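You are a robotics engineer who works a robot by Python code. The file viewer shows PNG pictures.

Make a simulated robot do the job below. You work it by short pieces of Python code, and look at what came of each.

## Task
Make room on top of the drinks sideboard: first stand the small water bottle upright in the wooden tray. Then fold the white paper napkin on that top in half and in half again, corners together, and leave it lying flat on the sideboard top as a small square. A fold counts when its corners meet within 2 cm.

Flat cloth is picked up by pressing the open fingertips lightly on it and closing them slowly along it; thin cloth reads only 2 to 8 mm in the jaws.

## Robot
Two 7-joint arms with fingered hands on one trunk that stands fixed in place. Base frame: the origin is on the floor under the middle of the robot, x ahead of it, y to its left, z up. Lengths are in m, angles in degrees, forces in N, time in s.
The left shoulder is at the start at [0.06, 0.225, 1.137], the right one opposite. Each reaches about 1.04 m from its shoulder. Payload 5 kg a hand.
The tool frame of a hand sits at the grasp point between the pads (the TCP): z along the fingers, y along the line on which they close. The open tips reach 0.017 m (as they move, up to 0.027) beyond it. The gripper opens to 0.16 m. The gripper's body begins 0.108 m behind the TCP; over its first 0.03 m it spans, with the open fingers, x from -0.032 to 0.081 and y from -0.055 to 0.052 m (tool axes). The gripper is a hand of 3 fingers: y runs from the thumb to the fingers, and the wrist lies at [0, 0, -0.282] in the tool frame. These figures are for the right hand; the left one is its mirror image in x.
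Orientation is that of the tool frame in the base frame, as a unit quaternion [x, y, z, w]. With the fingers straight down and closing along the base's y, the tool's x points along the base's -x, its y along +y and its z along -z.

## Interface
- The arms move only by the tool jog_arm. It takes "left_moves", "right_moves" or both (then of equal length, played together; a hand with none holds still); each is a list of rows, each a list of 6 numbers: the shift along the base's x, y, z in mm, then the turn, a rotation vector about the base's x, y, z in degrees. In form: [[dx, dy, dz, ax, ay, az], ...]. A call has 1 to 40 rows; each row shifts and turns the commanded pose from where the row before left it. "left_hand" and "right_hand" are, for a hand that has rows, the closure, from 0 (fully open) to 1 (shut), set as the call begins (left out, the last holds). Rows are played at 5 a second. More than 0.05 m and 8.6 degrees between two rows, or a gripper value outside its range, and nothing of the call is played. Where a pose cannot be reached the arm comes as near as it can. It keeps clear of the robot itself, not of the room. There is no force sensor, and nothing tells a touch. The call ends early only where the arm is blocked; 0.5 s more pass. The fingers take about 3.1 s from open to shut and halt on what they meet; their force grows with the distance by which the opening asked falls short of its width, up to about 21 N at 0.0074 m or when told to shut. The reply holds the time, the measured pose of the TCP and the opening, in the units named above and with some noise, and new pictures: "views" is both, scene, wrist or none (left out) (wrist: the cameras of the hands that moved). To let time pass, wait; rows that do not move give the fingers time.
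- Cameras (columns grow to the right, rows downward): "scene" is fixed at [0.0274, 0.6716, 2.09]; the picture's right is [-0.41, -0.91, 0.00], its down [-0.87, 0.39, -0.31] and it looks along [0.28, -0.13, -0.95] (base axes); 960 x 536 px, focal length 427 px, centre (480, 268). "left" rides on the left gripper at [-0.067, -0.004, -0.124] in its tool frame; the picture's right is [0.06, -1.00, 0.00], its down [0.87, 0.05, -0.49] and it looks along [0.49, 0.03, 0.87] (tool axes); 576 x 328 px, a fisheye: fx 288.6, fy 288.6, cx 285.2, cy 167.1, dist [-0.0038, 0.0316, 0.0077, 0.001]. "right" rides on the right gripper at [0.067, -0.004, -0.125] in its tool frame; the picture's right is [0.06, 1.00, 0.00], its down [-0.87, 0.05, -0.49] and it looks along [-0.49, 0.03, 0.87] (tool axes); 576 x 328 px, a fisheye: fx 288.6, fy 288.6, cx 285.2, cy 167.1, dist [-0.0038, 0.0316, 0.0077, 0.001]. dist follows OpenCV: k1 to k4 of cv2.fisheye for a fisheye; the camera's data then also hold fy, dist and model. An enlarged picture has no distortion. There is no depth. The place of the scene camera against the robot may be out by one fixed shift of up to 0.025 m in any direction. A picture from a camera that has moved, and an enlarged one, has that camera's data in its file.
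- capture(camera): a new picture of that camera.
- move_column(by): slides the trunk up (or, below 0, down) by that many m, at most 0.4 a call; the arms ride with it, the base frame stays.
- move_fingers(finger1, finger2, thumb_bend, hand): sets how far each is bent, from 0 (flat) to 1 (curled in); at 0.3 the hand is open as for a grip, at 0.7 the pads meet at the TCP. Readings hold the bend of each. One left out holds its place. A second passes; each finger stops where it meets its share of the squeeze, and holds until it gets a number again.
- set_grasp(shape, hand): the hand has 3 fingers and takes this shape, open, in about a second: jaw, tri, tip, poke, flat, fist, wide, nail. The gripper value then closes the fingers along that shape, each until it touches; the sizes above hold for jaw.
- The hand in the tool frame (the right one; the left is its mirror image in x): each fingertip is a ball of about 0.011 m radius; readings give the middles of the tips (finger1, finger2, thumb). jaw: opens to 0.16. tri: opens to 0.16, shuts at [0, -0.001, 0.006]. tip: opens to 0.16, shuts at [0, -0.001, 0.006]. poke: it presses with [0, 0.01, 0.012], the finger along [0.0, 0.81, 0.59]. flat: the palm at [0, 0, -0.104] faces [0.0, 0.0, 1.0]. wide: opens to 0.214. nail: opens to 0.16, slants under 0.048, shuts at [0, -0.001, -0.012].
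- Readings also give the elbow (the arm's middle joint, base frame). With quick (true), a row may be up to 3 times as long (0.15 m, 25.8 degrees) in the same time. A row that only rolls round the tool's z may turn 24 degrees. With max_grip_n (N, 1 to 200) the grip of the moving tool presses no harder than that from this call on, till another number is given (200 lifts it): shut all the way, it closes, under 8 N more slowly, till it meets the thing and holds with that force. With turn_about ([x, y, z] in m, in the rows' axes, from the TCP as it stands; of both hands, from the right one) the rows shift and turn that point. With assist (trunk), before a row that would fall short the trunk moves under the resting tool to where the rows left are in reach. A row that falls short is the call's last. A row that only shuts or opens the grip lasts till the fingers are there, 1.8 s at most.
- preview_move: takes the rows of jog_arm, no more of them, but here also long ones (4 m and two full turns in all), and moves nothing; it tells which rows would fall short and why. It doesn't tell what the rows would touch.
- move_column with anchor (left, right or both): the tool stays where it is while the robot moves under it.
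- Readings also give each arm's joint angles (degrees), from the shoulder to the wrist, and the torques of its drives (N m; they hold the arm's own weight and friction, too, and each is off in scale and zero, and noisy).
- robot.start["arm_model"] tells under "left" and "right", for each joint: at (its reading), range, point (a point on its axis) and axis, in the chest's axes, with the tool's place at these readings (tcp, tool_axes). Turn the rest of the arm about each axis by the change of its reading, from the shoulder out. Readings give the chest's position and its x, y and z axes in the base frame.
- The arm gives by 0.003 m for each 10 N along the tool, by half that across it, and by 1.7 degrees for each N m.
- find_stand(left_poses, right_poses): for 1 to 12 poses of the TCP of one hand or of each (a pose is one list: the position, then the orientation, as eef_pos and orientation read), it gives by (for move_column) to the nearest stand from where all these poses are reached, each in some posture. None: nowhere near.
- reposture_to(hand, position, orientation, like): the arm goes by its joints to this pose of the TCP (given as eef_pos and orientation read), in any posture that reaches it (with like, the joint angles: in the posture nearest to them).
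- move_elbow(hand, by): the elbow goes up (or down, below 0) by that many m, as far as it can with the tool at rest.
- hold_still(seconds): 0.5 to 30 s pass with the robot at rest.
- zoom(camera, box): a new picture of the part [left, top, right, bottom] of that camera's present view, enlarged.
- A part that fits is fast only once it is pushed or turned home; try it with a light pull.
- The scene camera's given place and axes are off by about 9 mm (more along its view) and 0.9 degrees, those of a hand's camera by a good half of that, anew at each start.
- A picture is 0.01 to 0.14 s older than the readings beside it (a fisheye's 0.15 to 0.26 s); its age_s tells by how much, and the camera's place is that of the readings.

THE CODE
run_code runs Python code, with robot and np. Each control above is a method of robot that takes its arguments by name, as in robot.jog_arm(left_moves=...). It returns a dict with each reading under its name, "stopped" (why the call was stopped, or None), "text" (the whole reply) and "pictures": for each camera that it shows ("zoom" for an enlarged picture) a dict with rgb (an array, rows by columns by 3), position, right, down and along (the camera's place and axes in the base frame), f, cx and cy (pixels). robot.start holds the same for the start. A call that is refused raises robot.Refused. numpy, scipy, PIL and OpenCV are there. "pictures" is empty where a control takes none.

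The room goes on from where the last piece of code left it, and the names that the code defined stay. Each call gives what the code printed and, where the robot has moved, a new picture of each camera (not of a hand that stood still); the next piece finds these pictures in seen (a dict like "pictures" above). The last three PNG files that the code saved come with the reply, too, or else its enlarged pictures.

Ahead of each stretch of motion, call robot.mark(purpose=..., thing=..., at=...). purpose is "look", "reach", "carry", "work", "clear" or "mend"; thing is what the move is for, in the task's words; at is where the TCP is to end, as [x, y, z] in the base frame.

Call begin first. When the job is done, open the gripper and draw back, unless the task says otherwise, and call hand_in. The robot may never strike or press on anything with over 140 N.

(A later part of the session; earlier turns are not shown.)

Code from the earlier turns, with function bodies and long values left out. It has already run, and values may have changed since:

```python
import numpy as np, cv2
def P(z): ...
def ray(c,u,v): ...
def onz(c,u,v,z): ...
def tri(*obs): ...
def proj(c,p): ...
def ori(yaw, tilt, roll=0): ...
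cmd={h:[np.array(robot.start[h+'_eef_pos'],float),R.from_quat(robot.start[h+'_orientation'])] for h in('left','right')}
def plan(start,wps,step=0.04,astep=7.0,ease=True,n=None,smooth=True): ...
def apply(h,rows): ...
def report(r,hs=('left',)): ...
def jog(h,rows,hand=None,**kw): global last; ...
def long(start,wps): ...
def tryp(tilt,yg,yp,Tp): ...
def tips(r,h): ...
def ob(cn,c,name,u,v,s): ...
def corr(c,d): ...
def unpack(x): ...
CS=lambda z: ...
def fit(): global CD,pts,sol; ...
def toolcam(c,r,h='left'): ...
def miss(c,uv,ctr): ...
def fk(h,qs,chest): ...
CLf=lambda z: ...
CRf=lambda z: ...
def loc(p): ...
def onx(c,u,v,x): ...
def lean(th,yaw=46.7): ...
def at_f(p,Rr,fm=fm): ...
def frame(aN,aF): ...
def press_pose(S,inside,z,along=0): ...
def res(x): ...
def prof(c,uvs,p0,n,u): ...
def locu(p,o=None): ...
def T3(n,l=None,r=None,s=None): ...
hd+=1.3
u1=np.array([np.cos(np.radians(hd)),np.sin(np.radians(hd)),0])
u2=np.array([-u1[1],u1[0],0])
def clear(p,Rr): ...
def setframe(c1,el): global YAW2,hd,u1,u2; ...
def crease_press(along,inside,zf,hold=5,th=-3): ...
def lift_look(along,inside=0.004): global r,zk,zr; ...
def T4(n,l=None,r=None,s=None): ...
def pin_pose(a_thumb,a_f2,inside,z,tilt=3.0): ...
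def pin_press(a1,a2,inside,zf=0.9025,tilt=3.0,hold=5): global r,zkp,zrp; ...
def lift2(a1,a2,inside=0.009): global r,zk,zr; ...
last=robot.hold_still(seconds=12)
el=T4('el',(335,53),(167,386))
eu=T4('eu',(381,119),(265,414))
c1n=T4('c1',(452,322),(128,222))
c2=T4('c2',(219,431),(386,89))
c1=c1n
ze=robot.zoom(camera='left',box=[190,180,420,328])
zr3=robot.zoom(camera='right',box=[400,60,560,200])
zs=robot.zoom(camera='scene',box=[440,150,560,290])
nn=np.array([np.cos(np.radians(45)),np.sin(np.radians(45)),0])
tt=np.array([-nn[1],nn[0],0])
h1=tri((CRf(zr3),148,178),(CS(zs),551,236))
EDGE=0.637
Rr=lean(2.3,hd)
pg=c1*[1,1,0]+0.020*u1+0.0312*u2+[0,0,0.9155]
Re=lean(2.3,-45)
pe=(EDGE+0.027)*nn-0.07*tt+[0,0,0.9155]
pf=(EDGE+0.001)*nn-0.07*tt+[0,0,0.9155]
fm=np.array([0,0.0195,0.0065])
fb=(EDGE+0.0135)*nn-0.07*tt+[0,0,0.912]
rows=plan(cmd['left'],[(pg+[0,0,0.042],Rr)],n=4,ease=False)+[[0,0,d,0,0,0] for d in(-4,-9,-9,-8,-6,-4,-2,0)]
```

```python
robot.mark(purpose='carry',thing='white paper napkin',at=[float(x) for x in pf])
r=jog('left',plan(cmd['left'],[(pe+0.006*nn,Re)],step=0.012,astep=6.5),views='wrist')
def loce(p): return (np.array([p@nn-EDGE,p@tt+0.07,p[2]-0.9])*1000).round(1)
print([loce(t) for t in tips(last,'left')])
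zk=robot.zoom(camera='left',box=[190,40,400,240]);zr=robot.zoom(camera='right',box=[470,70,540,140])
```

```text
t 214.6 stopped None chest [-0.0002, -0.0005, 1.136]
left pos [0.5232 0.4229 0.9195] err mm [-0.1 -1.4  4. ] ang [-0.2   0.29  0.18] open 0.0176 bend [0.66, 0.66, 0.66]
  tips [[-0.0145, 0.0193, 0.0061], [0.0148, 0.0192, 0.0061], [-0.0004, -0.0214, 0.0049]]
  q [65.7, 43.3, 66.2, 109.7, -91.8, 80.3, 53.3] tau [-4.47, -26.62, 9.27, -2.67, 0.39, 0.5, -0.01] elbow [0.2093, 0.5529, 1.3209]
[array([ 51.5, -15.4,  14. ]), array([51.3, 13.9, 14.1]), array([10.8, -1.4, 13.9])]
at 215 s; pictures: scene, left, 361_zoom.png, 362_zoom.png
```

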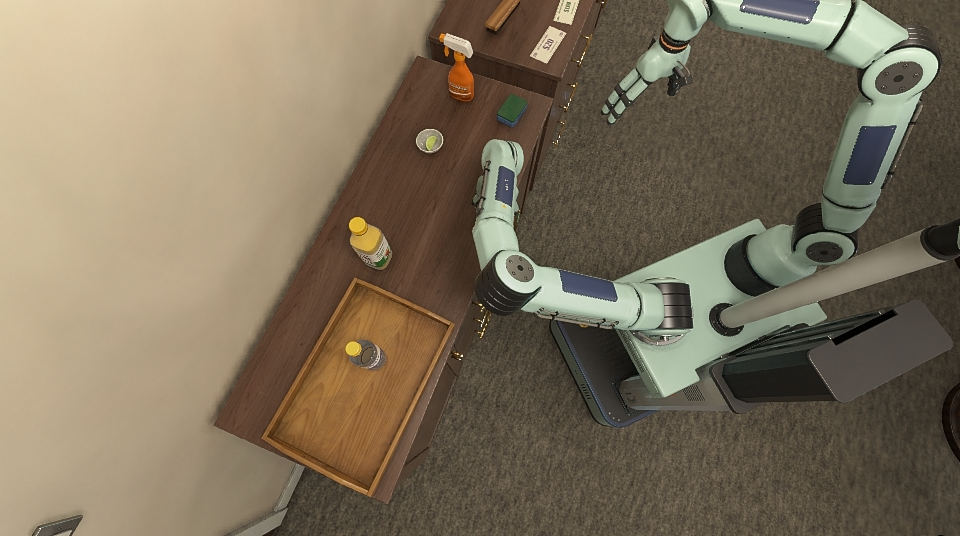

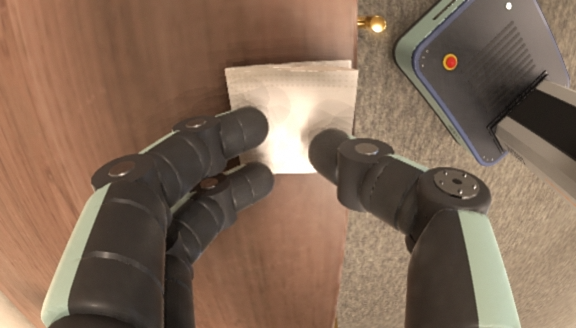

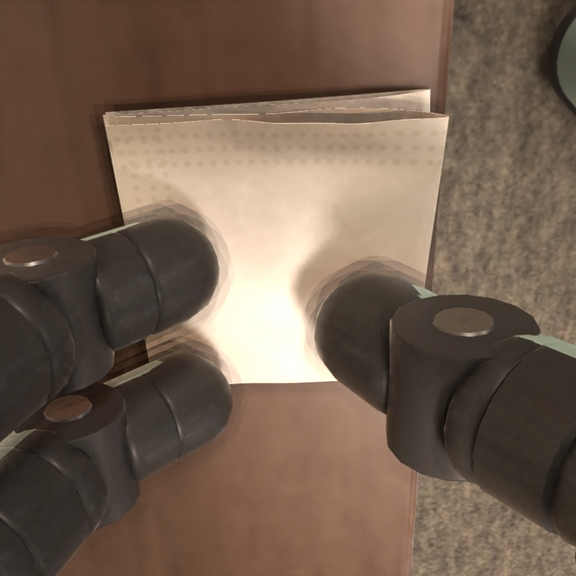

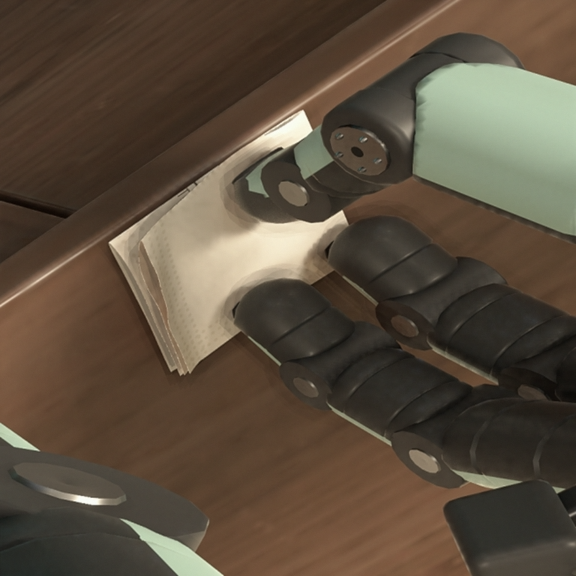

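```python
fm=np.array([0,0.0193,0.0061])
p1=cmd['left'][0]-0.034*nn
F0=p1+Re.apply(fm)
def edge_pose(th): return at_f(F0-0.011*np.radians(th-2.3)*nn,lean(th,-45),fm)
robot.mark(purpose='work',thing='white paper napkin',at=[float(x) for x in edge_pose(45)[0]])
rows=plan(cmd['left'],[(p1,Re)],step=0.009)+long([p1,Re],[edge_pose(th) for th in (6,12,19,26,33,39,43,45)])+[[0]*6]*2
r=jog('left',rows,views='wrist');print([loce(t) for t in tips(last,'left')])
zk=robot.zoom(camera='left',box=[190,40,400,240]);zr=robot.zoom(camera='right',box=[460,55,530,125])
```

```text
t 219.0 stopped None chest [0.0007, 0.0003, 1.1359]
left pos [0.4945 0.3952 0.9037] err mm [-0.  -0.3  2.9] ang [-0.18 -0.24 -0.04] open 0.0179 bend [0.66, 0.66, 0.66]
  tips [[-0.0145, 0.0193, 0.0061], [0.0148, 0.0192, 0.0061], [-0.0004, -0.0214, 0.0049]]
  q [49.5, 41.0, 47.4, 146.4, -157.4, 96.1, 112.3] tau [-4.63, -25.85, 7.64, -1.05, -0.54, 0.61, 0.05] elbow [0.2664, 0.5076, 1.3392]
[array([ 10.1, -14.7,  13.1]), array([10. , 14.6, 12.9]), array([-19.5,  -0.7, -14.9])]
at 219 s; pictures: scene, left, 365_zoom.png, 366_zoom.png
```

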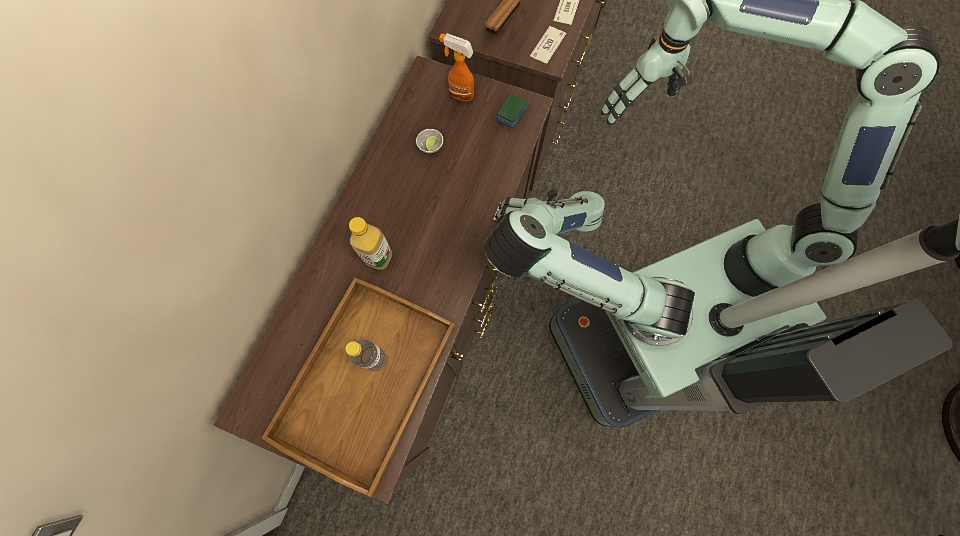

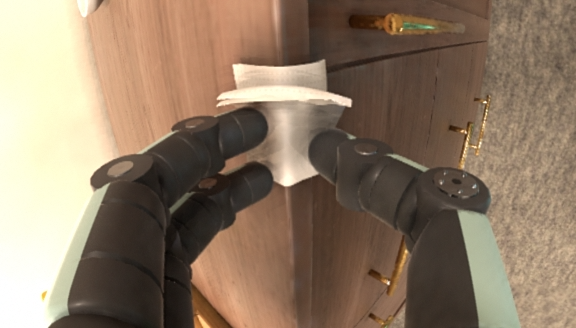

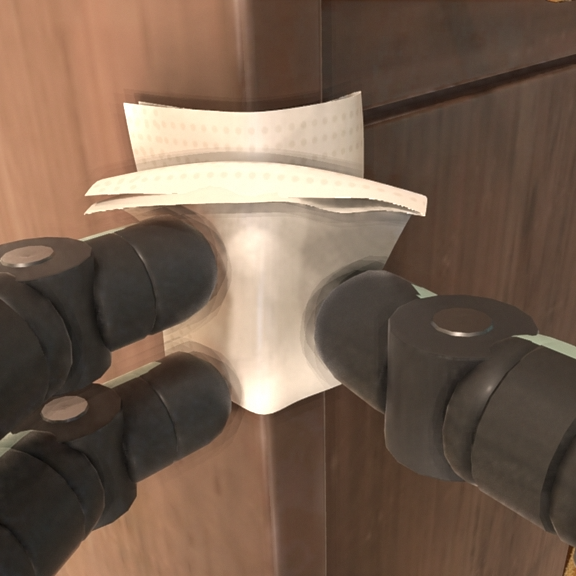

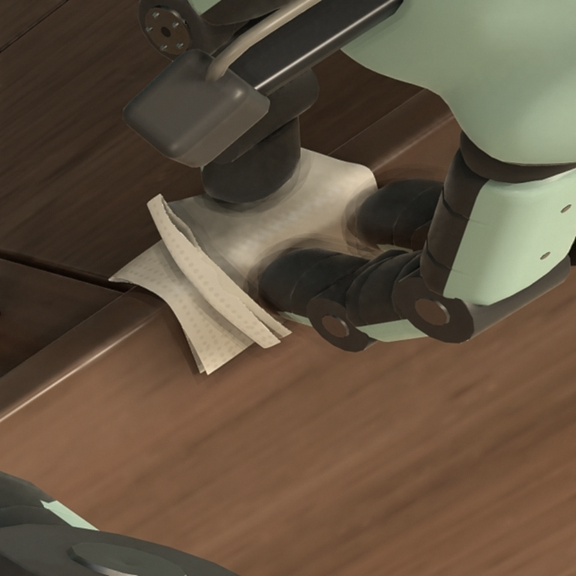

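```python
import inspect
print(cmd['left'][0], cmd['left'][1].as_quat(), p1, Re.as_quat(), F0)
zk=robot.zoom(camera='left',box=[150,20,440,280])
zr=robot.zoom(camera='right',box=[460,55,530,125])
```

```text
[0.49452993 0.39553498 0.90084565] [0.35355339 0.85355339 0.35355339 0.14644661] [0.49921739 0.40022244 0.9155    ] [0.38260635 0.92369344 0.01854221 0.00768043] [0.51302666 0.41403171 0.91017946]
at 219 s; pictures: 368_zoom.png, 369_zoom.png
```

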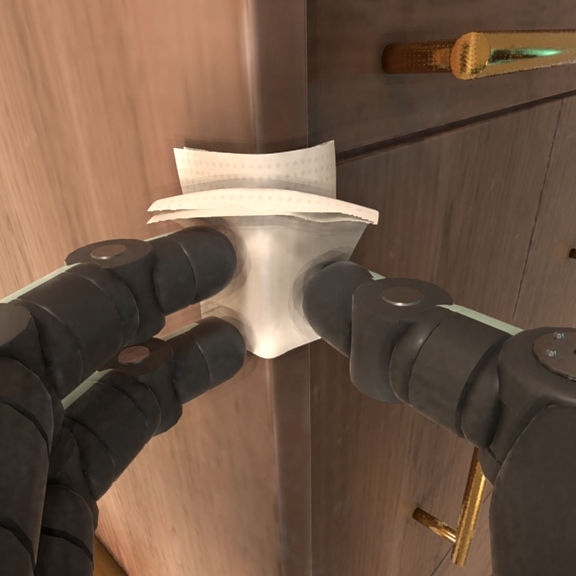

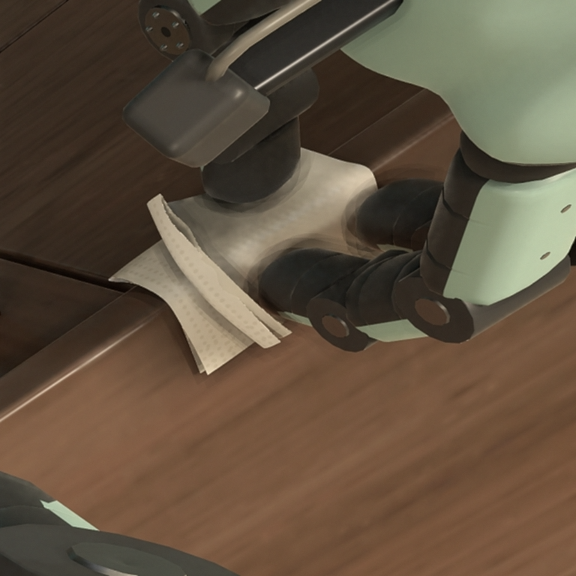

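```python
robot.mark(purpose='work',thing='white paper napkin',at=[float(x) for x in p1])
rows=long(cmd['left'],[edge_pose(th) for th in (39,33,26,19,12,6,2.3)])
r=jog('left',rows,views='wrist')
print(tips(last,'left'))
zk=robot.zoom(camera='left',box=[150,20,440,280])
zr=robot.zoom(camera='right',box=[460,55,530,125])
```

```text
t 220.9 stopped None chest [-0.0002, -0.0007, 1.1374]
left pos [0.4988 0.4015 0.9193] err mm [-0.4  1.3  3.8] ang [ 0.16 -0.35  0.07] open 0.0172 bend [0.66, 0.66, 0.65]
  tips [[-0.0146, 0.0179, 0.0072], [0.0148, 0.0192, 0.0061], [0.0002, -0.0191, 0.0043]]
  q [66.6, 40.0, 66.1, 116.5, -90.4, 75.7, 59.5] tau [-5.57, -26.59, 10.4, -4.52, 0.15, -0.02, -0.02] elbow [0.2009, 0.5458, 1.3364]
[[0.52201133 0.40407544 0.91297456]
 [0.50207446 0.42572257 0.91406214]
 [0.4853347  0.38826502 0.91411722]]
at 221 s; pictures: scene, left, 371_zoom.png, 372_zoom.png
```

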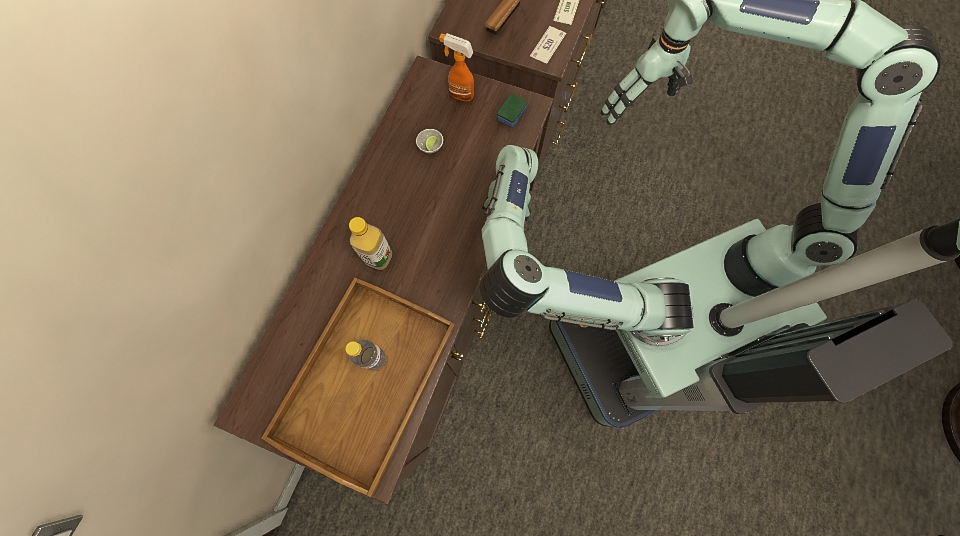

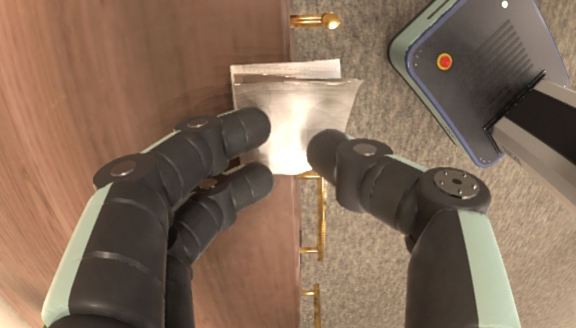

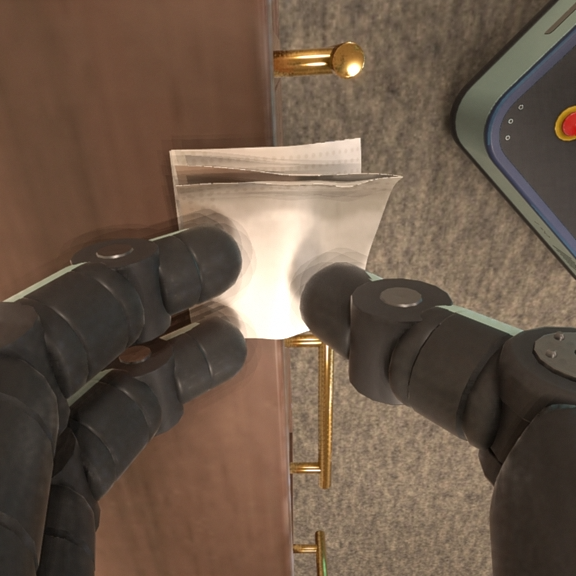

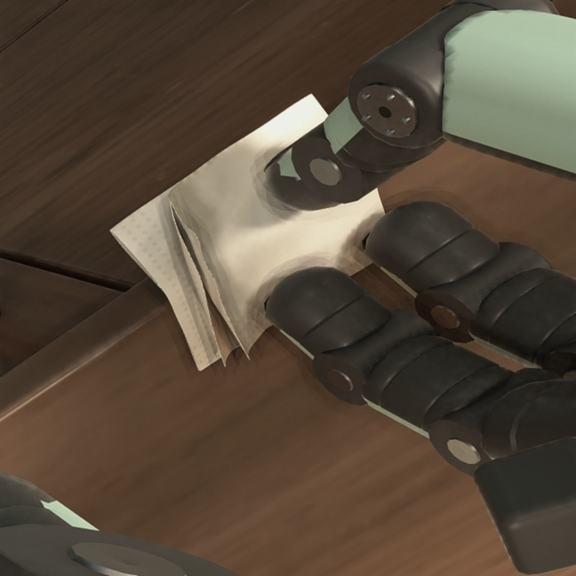

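```python
p2=cmd['left'][0]+0.10*nn
rows=plan(cmd['left'],[(p2,Re)],step=0.015)
pv=robot.preview_move(left_moves=rows);print(pv['text'][:300])
robot.mark(purpose='carry',thing='white paper napkin',at=[float(x) for x in p2])
r=jog('left',rows,views='wrist')
print(tips(last,'left'))
zk=robot.zoom(camera='left',box=[150,20,440,280])
zr=robot.zoom(camera='right',box=[470,85,550,165])
```

```text
every row is in reach
left fingertips at the last pose, as now bent (base frame): [[0.593, 0.473, 0.911], [0.572, 0.495, 0.912], [0.555, 0.457, 0.912]]
t 223.2 stopped None chest [-0.0003, -0.001, 1.1379]
left pos [0.5692 0.4712 0.9178] err mm [-0.7  0.3  2.3] ang [-0.07 -0.01  0.08] open 0.0139 bend [0.71, 0.7, 0.65]
  tips [[-0.0151, 0.0089, 0.004], [0.0153, 0.0106, 0.0053], [0.0, -0.0171, 0.0014]]
  q [61.0, 45.2, 60.0, 97.0, -89.4, 81.2, 42.9] tau [-5.03, -31.42, 10.24, -4.17, -0.22, -0.29, 0.08] elbow [0.237, 0.5442, 1.3059]
[[0.5862854  0.46694257 0.9141691 ]
 [0.56599728 0.48964798 0.91290567]
 [0.55717443 0.45913925 0.91572782]]
at 223 s; pictures: scene, left, 376_zoom.png, 377_zoom.png
```

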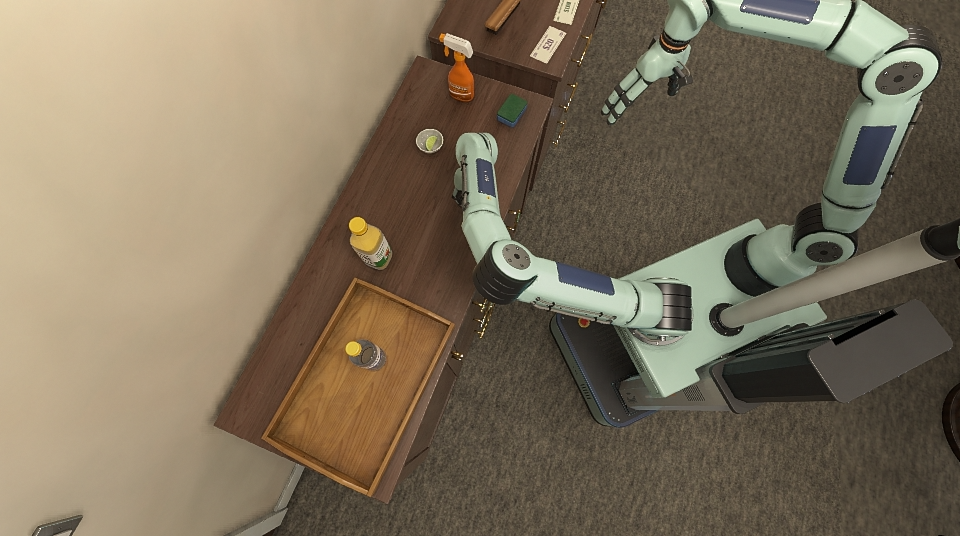

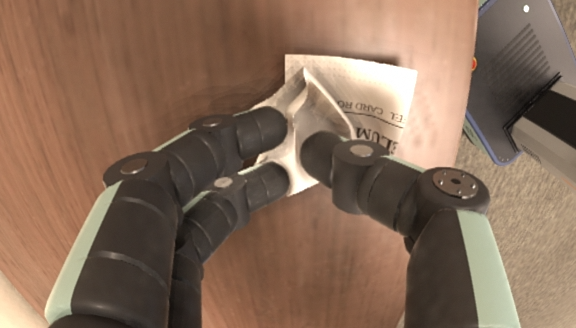

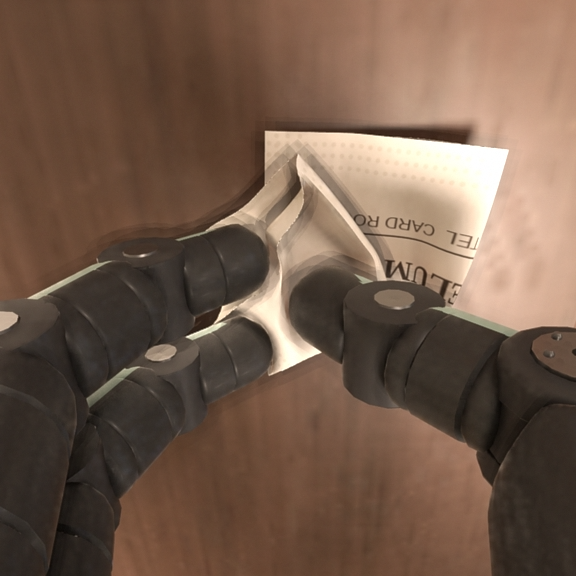

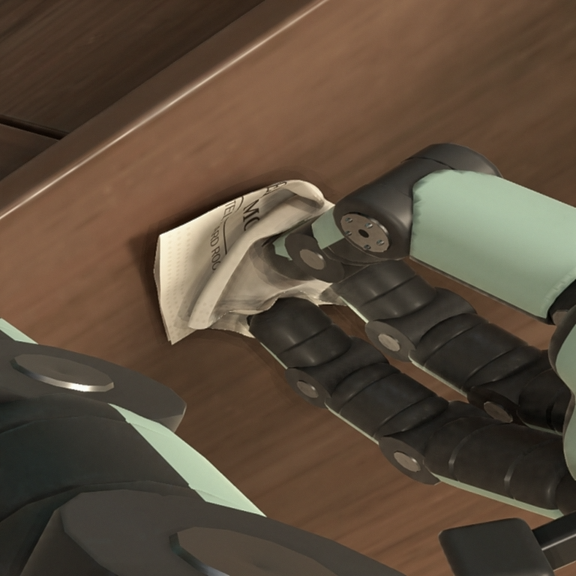

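```python
p3=cmd['left'][0]+[0,0,0.05]
robot.mark(purpose='clear',thing='white paper napkin',at=[float(x) for x in p3])
r=jog('left',plan(cmd['left'],[(p3,Re)],step=0.012),hand=0.8,views='wrist')
print(tips(last,'left'))
zk=robot.zoom(camera='left',box=[190,20,430,260])
zr=robot.zoom(camera='right',box=[480,95,550,165])
```

```text
t 225.1 stopped None chest [0.0001, -0.0006, 1.1374]
left pos [0.5685 0.471  0.9668] err mm [-1.4  0.1  1.3] ang [ 0.14 -0.1   0.08] open 0.0316 bend [0.62, 0.62, 0.62]
  tips [[-0.0149, 0.0273, 0.0064], [0.0145, 0.0271, 0.0061], [0.0001, -0.028, 0.0046]]
  q [61.3, 40.9, 62.5, 95.9, -86.4, 85.0, 39.3] tau [-6.39, -33.61, 12.18, -6.56, 0.07, 0.13, 0.0] elbow [0.2231, 0.5374, 1.3332]
[[0.59850281 0.47998793 0.96157422]
 [0.57753538 0.50059771 0.96187991]
 [0.54881346 0.45140529 0.9609985 ]]
at 225 s; pictures: scene, left, 380_zoom.png, 381_zoom.png
```

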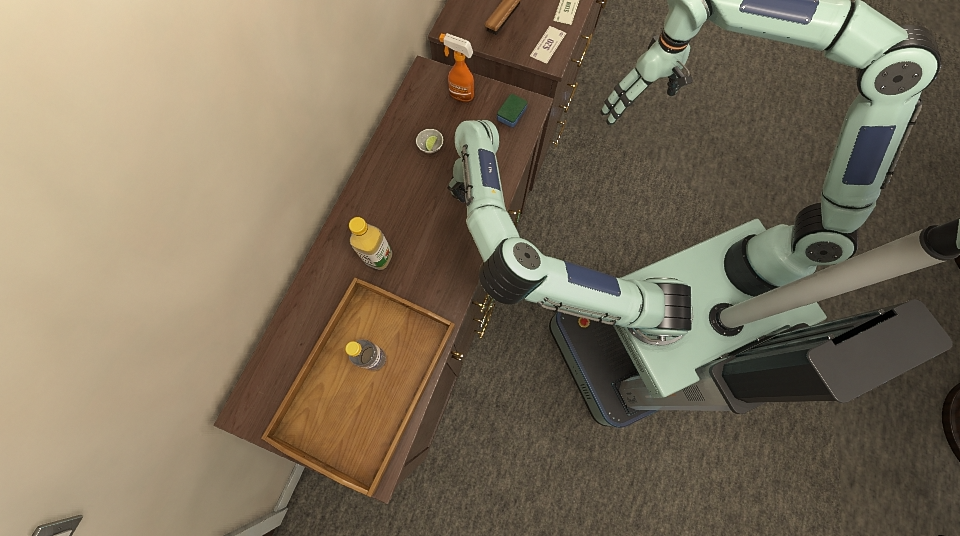

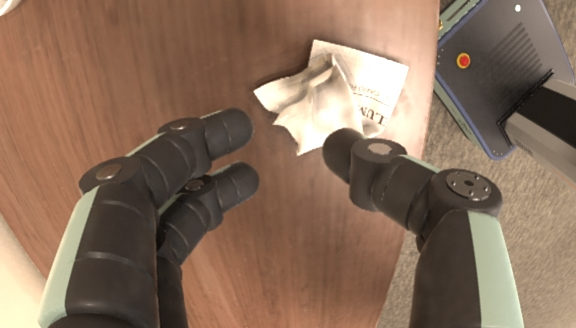

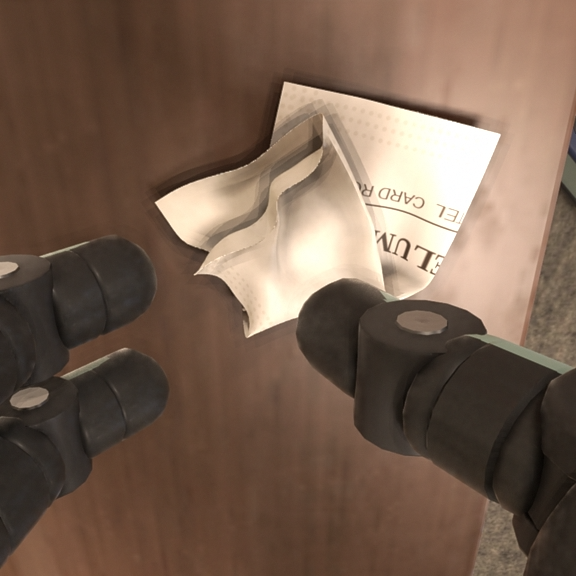

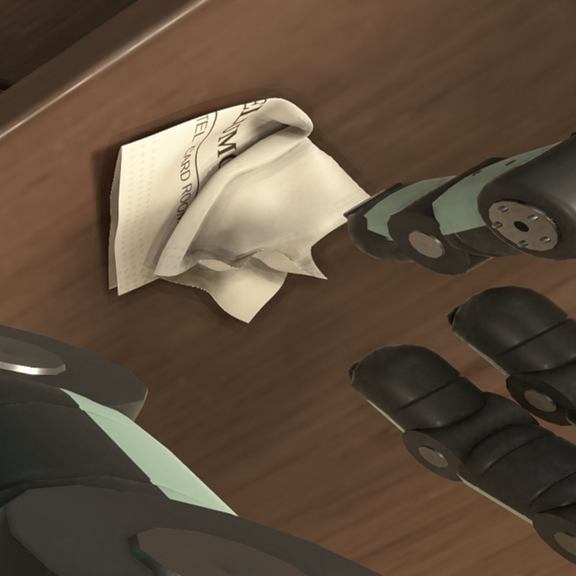

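```python
from PIL import Image
zk=robot.zoom(camera='left',box=[245,25,415,195])
zr=robot.zoom(camera='right',box=[487,101,527,141])
for n_,z_ in (('a',zk),('b',zr)):
    Image.fromarray(z_['pictures']['zoom']['rgb']).resize((1000,1000),Image.LANCZOS).save(f'/tmp/{n_}.png')
print(zk['pictures']['zoom']['rgb'].shape, zr['pictures']['zoom']['position'])
```

```text
(576, 576, 3) [0.4641 0.0242 1.3239]
at 225 s; pictures: a.png, b.png
```

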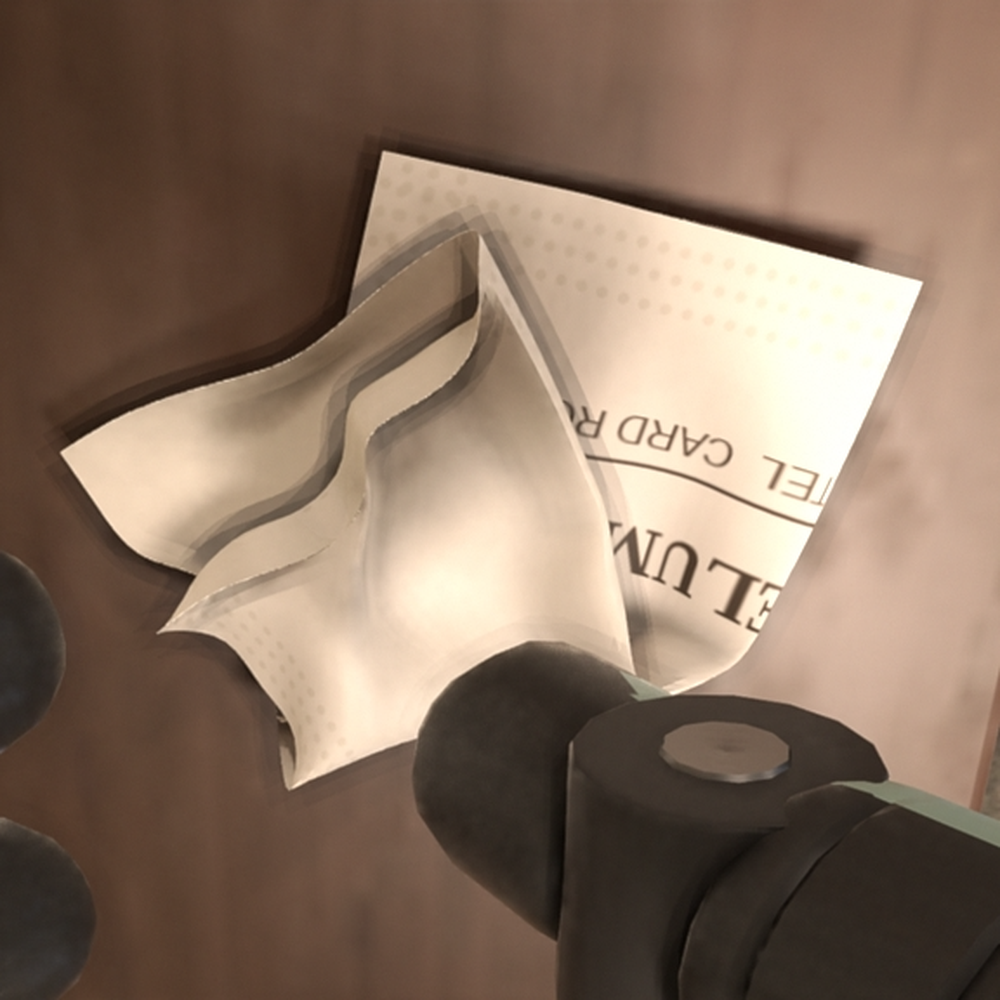

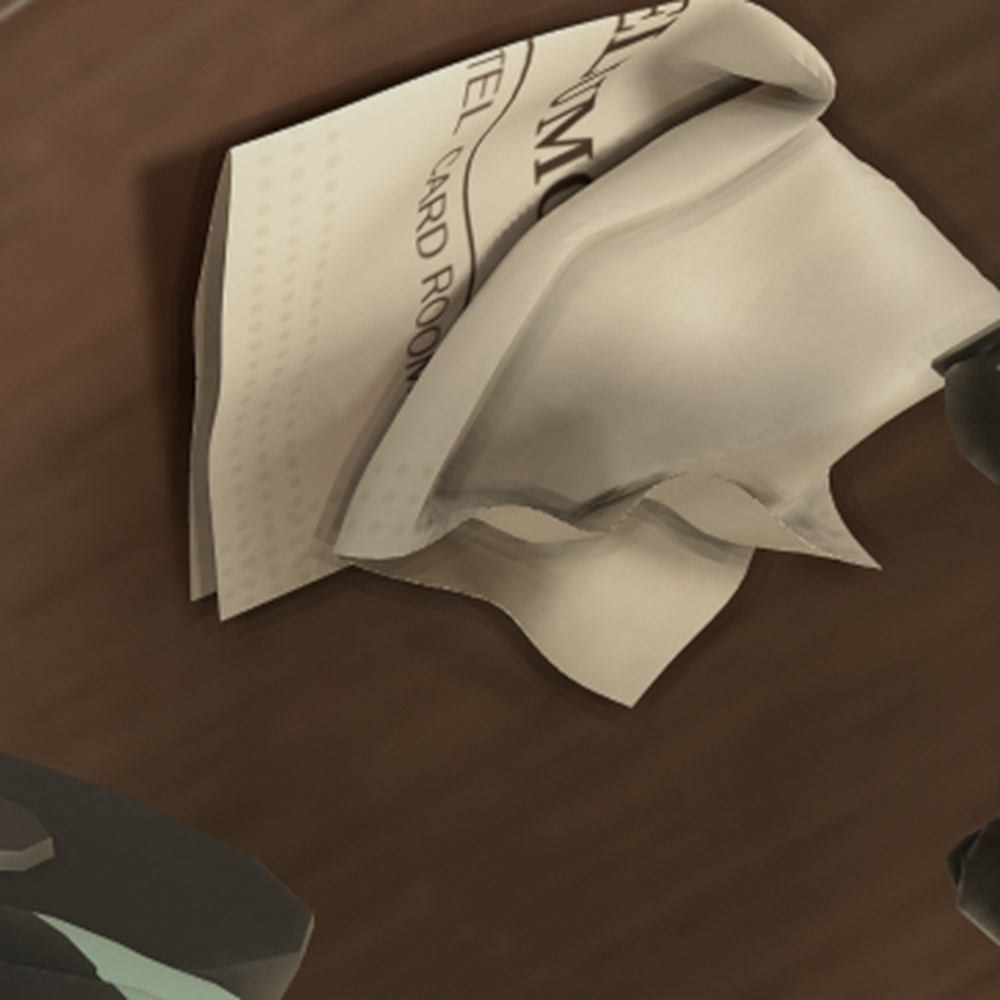

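```python
s=0.576
def TT(n,l,r_):
    p,e=tri((CLf(zk),l[0]*s,l[1]*s),(CRf(zr),r_[0]*s,r_[1]*s));print(n,np.round(p,4),'n,t',round(p@nn,4),round(p@tt,4),e);return p
LO=TT('LO',(383,151),(220,620));LF=TT('LF',(922,282),(231,150));UF=TT('UF',(478,230),(336,553))
UI=TT('UI',(61,453),(632,707));UO=TT('UO',(158,632),(881,569))
for n_,uv,z_ in (('CO',(290,790),0.905),('CF',(650,700),0.912)):
    p=onz(CLf(zk),uv[0]*s,uv[1]*s,z_);print(n_,p,p@nn,p@tt)
for z_ in (0.905,0.91,0.915,0.92):
    p=onz(CRf(zr),825*s,105*s,z_);print('CFr',p,p@nn,p@tt)
print(np.linalg.norm(UF-LF),np.linalg.norm(UI-LO),np.linalg.norm(UO-LO),np.linalg.norm(UO-UI))
```

```text
LO [0.5935 0.4248 0.9076] n,t 0.72 -0.1193 [0.0, 0.0]
LF [0.5397 0.3943 0.913 ] n,t 0.6604 -0.1028 [0.0002, 0.0002]
UF [0.5815 0.4233 0.9188] n,t 0.7105 -0.1119 [0.0001, 0.0001]
UI [0.5998 0.4742 0.9121] n,t 0.7594 -0.0888 [0.0003, 0.0003]
UO [0.5785 0.4795 0.9245] n,t 0.7481 -0.07 [0.0001, 0.0001]
CO [0.54555516 0.49179952 0.905     ] 0.7335205258612101 -0.03801097668455603
CF [0.5226143  0.44778611 0.912     ] 0.6861767108360667 -0.052911520371042825
CFr [0.53285379 0.46432422 0.905     ] 0.705111332716154 -0.04845771742264879
CFr [0.53202643 0.45913284 0.91      ] 0.7008554421800963 -0.051543557507784124
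CFr [0.53119908 0.45394145 0.915     ] 0.6965995516440388 -0.05462939759291933
CFr [0.53037173 0.44875006 0.92      ] 0.6923436611079811 -0.05771523767805463
0.05120429669471113 0.050002999910005404 0.05918361259673152 0.025209918682931095
at 225 s; pictures: none, as the robot has not moved
```

```python
import linecache
fn=plan.__code__.co_filename; print(fn, edge_pose.__code__.co_filename, TT.__code__.co_filename)
print(last['right_eef_pos'],last['right_orientation'],last['right_joints'] if 'right_joints' in last else [k for k in last.keys()])
print(cmd['right'][0],cmd['right'][1].as_quat())
```

```text
code5 code113 code119
[0.531, 0.0285, 1.198] [0.001, 1.0, 0.001, 0.0] ['stopped', 'text', 't', 'left_eef_pos', 'left_orientation', 'left_opening', 'left_shape', 'left_bend', 'left_fingertips', 'left_joint angles', 'left_joint torques', 'left_elbow', 'right_eef_pos', 'right_orientation', 'right_opening', 'right_shape', 'right_bend', 'right_fingertips', 'right_joint angles', 'right_joint torques', 'right_elbow', "left joints allow a turn about the tool's z of", 'trunk travel left (down, up)', 'chest position', 'chest axes', 'pictures']
[0.5309 0.0294 1.199 ] [0.001    0.999999 0.001    0.      ]
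at 225 s; pictures: none, as the robot has not moved
```

```python
out=[]
for i in range(1,121):
    L=linecache.getlines(f'code{i}')
    src=''.join(L)
    if any(k in src for k in ('jog(','move_fingers','set_grasp','pin_press(','crease_press(')):
        keep=[l.rstrip()[:200] for l in L if not any(k in l for k in ('zoom','print(','Image','T3(','T4('))]
        out.append((i,keep))
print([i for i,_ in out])
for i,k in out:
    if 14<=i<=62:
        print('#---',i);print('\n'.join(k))
```

```text
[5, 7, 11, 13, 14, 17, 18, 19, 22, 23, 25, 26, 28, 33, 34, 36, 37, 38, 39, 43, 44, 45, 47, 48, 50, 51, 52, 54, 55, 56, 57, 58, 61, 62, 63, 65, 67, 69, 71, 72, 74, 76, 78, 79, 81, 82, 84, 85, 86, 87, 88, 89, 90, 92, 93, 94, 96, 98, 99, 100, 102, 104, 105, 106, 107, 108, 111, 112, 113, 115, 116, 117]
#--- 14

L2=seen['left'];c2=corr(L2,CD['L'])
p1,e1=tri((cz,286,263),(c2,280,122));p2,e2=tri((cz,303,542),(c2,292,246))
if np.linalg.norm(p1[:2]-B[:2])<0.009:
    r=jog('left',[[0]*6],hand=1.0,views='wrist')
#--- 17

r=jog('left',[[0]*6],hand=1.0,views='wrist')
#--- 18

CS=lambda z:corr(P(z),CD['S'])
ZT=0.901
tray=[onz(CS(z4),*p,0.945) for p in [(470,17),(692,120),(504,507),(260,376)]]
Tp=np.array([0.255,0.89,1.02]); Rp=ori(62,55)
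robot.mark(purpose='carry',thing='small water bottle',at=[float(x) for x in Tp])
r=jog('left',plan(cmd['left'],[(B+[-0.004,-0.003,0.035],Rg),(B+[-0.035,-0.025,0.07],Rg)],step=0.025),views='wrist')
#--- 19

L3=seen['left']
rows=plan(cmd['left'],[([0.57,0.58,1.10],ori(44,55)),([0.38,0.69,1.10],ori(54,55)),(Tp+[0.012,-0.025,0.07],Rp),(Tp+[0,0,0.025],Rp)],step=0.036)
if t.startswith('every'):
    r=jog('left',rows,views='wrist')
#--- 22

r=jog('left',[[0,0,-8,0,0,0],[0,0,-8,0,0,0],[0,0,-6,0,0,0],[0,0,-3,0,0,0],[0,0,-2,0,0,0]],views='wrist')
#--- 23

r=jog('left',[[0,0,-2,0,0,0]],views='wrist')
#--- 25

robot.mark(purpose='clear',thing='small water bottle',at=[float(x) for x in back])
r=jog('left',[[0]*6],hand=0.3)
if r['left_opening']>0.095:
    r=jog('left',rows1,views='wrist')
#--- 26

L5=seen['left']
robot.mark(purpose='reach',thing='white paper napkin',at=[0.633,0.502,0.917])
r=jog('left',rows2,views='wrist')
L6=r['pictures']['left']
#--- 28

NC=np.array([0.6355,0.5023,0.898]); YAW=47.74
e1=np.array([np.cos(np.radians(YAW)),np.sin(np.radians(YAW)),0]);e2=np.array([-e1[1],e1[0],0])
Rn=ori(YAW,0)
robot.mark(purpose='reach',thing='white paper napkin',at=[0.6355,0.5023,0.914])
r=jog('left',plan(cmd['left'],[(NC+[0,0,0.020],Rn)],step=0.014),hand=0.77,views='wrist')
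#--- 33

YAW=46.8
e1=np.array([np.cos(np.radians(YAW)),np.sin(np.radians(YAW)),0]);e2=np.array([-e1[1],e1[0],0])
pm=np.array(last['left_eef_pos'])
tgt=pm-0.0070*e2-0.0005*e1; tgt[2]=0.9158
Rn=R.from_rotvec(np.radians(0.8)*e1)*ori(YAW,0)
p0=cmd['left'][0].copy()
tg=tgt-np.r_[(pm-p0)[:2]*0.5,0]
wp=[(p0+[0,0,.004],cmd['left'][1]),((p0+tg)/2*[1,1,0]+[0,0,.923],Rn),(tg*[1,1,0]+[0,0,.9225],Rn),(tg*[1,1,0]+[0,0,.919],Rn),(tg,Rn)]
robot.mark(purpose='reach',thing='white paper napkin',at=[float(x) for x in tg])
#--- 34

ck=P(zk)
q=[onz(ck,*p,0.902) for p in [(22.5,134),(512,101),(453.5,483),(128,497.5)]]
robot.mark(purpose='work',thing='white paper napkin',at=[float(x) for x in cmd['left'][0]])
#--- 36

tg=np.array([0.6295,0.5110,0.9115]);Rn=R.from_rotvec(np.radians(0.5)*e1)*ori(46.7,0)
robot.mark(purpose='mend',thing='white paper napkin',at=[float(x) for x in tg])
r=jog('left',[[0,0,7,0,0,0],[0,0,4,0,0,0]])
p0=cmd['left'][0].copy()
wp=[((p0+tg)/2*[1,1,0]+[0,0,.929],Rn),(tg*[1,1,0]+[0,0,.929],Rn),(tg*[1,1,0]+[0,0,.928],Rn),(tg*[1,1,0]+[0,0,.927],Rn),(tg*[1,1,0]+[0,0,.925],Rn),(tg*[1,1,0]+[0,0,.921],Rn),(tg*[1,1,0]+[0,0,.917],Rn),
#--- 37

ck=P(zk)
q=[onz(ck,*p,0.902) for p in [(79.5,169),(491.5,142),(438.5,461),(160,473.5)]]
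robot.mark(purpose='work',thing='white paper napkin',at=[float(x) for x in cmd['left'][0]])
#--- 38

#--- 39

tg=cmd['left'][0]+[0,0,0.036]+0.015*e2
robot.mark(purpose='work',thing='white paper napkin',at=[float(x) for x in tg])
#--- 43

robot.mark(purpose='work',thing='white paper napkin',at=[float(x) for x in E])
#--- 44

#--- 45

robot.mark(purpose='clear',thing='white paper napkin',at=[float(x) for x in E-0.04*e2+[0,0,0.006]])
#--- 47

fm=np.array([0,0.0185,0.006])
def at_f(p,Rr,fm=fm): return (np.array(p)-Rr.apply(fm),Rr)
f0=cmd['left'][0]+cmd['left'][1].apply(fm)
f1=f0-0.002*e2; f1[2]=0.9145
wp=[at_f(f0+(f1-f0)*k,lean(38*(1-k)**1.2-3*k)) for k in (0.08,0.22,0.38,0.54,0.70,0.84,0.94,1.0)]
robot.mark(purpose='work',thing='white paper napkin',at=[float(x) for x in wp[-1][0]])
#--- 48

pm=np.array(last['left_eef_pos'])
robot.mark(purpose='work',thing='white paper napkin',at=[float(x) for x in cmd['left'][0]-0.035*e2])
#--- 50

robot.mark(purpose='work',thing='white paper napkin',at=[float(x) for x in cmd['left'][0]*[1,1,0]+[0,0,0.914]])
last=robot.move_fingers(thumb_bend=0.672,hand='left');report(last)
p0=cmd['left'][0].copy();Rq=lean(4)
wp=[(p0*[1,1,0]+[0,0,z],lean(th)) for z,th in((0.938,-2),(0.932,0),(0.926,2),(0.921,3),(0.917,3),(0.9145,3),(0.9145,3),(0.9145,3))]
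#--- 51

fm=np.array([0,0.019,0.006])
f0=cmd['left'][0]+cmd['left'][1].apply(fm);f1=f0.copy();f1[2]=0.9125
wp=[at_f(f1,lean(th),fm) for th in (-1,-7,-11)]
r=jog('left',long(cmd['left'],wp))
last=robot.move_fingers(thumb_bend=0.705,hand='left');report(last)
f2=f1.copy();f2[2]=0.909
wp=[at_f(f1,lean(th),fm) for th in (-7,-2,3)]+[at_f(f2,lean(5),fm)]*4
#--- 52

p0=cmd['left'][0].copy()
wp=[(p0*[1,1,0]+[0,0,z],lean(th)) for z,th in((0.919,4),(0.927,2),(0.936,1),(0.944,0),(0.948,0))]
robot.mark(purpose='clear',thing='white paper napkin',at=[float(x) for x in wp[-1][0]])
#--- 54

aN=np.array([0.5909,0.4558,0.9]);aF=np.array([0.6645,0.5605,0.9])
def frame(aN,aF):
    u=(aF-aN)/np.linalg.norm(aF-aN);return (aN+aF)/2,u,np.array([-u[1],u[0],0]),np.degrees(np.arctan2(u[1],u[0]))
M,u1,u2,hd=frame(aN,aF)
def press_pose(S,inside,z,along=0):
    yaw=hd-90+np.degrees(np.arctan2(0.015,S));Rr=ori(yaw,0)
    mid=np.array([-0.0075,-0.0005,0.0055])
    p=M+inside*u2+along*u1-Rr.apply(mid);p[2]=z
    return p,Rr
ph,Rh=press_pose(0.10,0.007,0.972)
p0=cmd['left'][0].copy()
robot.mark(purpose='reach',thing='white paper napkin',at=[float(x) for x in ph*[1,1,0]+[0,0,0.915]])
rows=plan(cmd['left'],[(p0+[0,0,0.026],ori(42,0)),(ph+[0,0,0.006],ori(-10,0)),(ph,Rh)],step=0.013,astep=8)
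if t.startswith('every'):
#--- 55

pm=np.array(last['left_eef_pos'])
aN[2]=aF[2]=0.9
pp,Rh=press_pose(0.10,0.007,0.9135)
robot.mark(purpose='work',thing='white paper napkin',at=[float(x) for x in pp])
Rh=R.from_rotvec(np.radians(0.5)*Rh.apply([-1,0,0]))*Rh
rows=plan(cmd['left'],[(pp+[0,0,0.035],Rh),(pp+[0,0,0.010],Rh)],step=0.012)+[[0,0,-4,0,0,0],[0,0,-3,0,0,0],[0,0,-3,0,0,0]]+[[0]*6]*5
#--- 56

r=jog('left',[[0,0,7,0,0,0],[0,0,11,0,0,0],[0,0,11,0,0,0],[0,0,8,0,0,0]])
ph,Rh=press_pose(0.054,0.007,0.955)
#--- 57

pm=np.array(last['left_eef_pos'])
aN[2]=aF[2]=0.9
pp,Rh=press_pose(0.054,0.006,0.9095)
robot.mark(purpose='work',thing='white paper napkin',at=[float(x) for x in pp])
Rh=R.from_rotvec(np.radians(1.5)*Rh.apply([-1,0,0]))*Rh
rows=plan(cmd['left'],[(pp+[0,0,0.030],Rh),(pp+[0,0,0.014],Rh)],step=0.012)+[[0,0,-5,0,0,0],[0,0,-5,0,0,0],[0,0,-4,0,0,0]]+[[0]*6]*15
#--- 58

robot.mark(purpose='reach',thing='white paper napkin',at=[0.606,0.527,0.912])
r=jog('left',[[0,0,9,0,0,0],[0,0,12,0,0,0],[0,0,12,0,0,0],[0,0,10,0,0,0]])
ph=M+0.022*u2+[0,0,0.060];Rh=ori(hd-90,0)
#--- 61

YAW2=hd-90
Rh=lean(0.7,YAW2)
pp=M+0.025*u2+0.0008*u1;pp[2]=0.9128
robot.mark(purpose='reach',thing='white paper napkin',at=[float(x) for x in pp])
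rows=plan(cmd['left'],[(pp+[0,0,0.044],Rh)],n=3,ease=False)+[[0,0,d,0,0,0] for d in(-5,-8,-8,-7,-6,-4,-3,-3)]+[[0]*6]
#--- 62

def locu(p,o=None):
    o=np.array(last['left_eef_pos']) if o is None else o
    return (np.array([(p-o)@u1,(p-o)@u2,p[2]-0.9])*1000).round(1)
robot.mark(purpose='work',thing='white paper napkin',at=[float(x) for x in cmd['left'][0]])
at 225 s; pictures: none, as the robot has not moved
```

```python
eb=(LO-LF)*[1,1,0];eb/=np.linalg.norm(eb);ea=np.array([-eb[1],eb[0],0])
def ab(p): d=np.array(p)-LF; return (np.array([d@ea,d@eb,p[2]-0.9])*1000).round(1)
def curve(lp,rp,sc=0.576,cl=None,cr=None,N=300):
    cl=cl or CLf(zk);cr=cr or CRf(zr)
    rp=np.array(rp,float);d=np.r_[0,np.cumsum(np.linalg.norm(np.diff(rp,axis=0),axis=1))]
    u=np.linspace(0,d[-1],N);pts=np.c_[np.interp(u,d,rp[:,0]),np.interp(u,d,rp[:,1])]
    out=[]
    for l in lp:
        best=None
        for q in pts:
            p,e=tri((cl,l[0]*sc,l[1]*sc),(cr,q[0]*sc,q[1]*sc))
            o,dd=ray(cl,l[0]*sc,l[1]*sc);dd=dd/np.linalg.norm(dd);err=np.linalg.norm(np.cross(p-o,dd))
            if best is None or err<best[0]: best=(err,p,q)
        out.append(best)
    return out
print('inner edge')
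for e,p,q in curve([(478,230),(440,247),(395,275),(350,312),(300,350),(260,368),(200,384),(140,403),(100,427),(61,453)],[(336,553),(370,572),(420,583),(470,592),(505,610),(530,640),(560,668),(600,692),(632,707)]): print(ab(p),round(e*1000,2),q.round())
print('ridge')
for e,p,q in curve([(478,230),(520,305),(560,385),(595,480),(620,570),(635,670)],[(336,553),(360,470),(410,380),(470,300),(540,225),(620,160),(700,115),(760,85)]): print(ab(p),round(e*1000,2),q.round())
print('lower folded edge')
for e,p,q in curve([(922,282),(880,380),(830,495),(785,585),(755,645),(720,675)],[(231,150),(330,112),(430,72),(530,38),(620,15),(700,0),(760,5),(820,55)]): print(ab(p),round(e*1000,2),q.round())
print('text', ab(TT('T',(705,462),(440,180))), ab(TT('M',(625,545),(565,140))))
print(ab(LO),ab(UI),ab(UO),np.degrees(np.arctan2(ea[1],ea[0])))
print(robot.start['arm_model']['right'])
print(last['right_joint angles'],last['left_joint angles'])
```

```text
inner edge
[ 4.5 50.8 20.3] 0.05 [346. 559.]
[ 7.3 54.  17.7] 0.0 [356. 564.]
[11.3 57.9 16.3] 0.02 [385. 575.]
[16.1 61.8 16.4] 0.0 [435. 586.]
[21.3 66.3 16.8] 0.01 [488. 601.]
[24.9 70.2 13.1] 0.0 [497. 606.]
[27.8 76.7 15. ] 0.01 [540. 649.]
[ 38.1  84.5 -12.8] 0.02 [442. 587.]
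[35.7 87.3 13.3] 0.01 [603. 693.]
[ 48.2  94.4 -16.9] 0.08 [505. 610.]
ridge
[ 4.7 50.6 18.6] 0.05 [337. 551.]
[11.7 43.1 14.1] 0.07 [369. 454.]
[19.5 35.4 11.7] 0.02 [428. 357.]
[29.5 27.5 10.6] 0.02 [516. 251.]
[39.3 21.  11.4] 0.05 [621. 159.]
[49.9 16.2 15.5] 0.34 [760.  85.]
lower folded edge
[ 0.  0. 13.] 0.2 [231. 150.]
[10.8  0.2 13.1] 0.02 [338. 109.]
[24.4  0.5 13.6] 0.06 [484.  54.]
[35.8  1.8 14.6] 0.05 [610.  18.]
[43.4  3.2 16.7] 0.04 [707.   1.]
[48.   6.  16.8] 0.02 [758.   5.]
T [0.5414 0.4228 0.9095] n,t 0.6818 -0.0839 [0.0009, 0.0009]
M [0.5381 0.4369 0.9057] n,t 0.6894 -0.0716 [0.0003, 0.0003]
text [24.  15.5  9.5] [37.8 19.6  5.7]
[ 0.  61.8  7.6] [39.9 91.7 12.1] [55.  75.8 24.5] 119.54952941619888
{'at': [-36.6, 31.84, 0.71, 78.32, -46.77, 99.3, -79.23], 'range': [[-129.0, 129.0], [-84.0, 118.0], [-147.0, 147.0], [2.0, 147.0], [-164.0, 164.0], [-164.0, 164.0], [-172.0, 172.0]], 'point': [[0.06, -0.1663, -0.1604], [0.06, -0.2249, 0.0001], [0.111, -0.2244, 0.1092], [0.2563, -0.1974, 0.3515], [0.3515, -0.1286, 0.3741], [0.5308, 0.0283, 0.3432], [0.5308, 0.0284, 0.2732]], 'axis': [[0.0, 0.343, -0.9394], [-0.5963, 0.7541, 0.2753], [0.4235, 0.0041, 0.9059], [-0.6047, 0.7459, 0.2793], [0.7463, 0.6531, -0.1283], [-0.1609, 0.8516, -0.4989], [-0.0003, 0.0015, -1.0]], 'slides': [False, False, False, False, False, False, False], 'tcp': [0.5307, 0.0287, 0.0615], 'tool_axes': [[-1.0, 0.0013, 0.0003], [0.0013, 1.0, 0.0014], [-0.0003, 0.0015, -1.0]]}
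[-36.6, 31.9, 0.7, 78.3, -46.8, 99.3, -79.2] [61.3, 40.9, 62.5, 95.9, -86.4, 85.0, 39.3]
at 225 s; pictures: none, as the robot has not moved
```

```python
def W(a,b,z): return LF*[1,1,0]+a/1000*ea+b/1000*eb+[0,0,0.9+z/1000]
HB=np.degrees(np.arctan2(eb[1],eb[0]))
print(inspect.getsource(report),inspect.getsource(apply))
# right hand: thumb and lower finger as two pins along the folded edge
S=0.028;rho=np.degrees(np.arctan2(0.015,S))
f2=np.array([-0.015,S/2-0.0005,0.006]);thR=np.array([0,-S/2-0.0005,0.005]);f1=np.array([0.015,S/2-0.0005,0.006])
for sg in (1,-1):
    Rr=ori(HB,55,180+sg*rho);print(sg,Rr.apply(thR-f2).round(4))
Rpin=[ori(HB,55,180+sg*rho) for sg in (1,-1)];Rpin=min(Rpin,key=lambda q:abs(q.apply(thR-f2)[2]))
def pinR(a,b,z): return (W(a,b,z)-Rpin.apply((f2+thR)/2),Rpin)
ph,_=pinR(19,8,42)
print([ab(ph+Rpin.apply(x)) for x in (f2,thR,f1,np.array([0.067,0,-0.125]),np.array([0,0,-0.282]))])
roll_end=[180+sg*rho for sg in (1,-1) if (ori(HB,55,180+sg*rho)*Rpin.inv()).magnitude()<1e-6][0]
print(roll_end)
for re in (roll_end,roll_end-360):
    wps=[(cmd['right'][0]+(ph+[-0.03,-0.03,0.03]-cmd['right'][0])*k,ori(HB*k,55*k,re*k)) for k in (0.25,0.5,0.75,1.0)]+[(ph,Rpin)]
    rows=plan(cmd['right'],wps,step=0.04,astep=8)
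    print(re,len(rows),robot.preview_move(right_moves=rows)['text'][:600])
```

```text
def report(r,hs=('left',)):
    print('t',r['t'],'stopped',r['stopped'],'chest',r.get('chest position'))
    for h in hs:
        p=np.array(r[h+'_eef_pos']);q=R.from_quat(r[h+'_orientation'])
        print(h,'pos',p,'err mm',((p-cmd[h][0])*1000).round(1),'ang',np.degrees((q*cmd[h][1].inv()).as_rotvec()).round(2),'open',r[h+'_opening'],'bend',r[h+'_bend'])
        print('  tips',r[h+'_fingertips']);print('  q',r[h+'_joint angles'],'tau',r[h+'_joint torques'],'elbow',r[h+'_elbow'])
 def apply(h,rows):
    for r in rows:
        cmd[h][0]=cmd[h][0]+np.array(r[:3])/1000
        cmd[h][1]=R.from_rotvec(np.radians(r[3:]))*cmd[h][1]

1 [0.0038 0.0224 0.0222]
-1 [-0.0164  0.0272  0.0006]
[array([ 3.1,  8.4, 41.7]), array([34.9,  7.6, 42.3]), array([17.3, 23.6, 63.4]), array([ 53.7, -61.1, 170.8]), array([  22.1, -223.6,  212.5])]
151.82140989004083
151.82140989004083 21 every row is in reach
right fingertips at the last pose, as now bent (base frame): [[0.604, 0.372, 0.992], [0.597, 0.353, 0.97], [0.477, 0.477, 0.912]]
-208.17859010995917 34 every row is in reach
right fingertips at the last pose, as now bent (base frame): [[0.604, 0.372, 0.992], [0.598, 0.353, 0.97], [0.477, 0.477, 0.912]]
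at 225 s; pictures: scene
```

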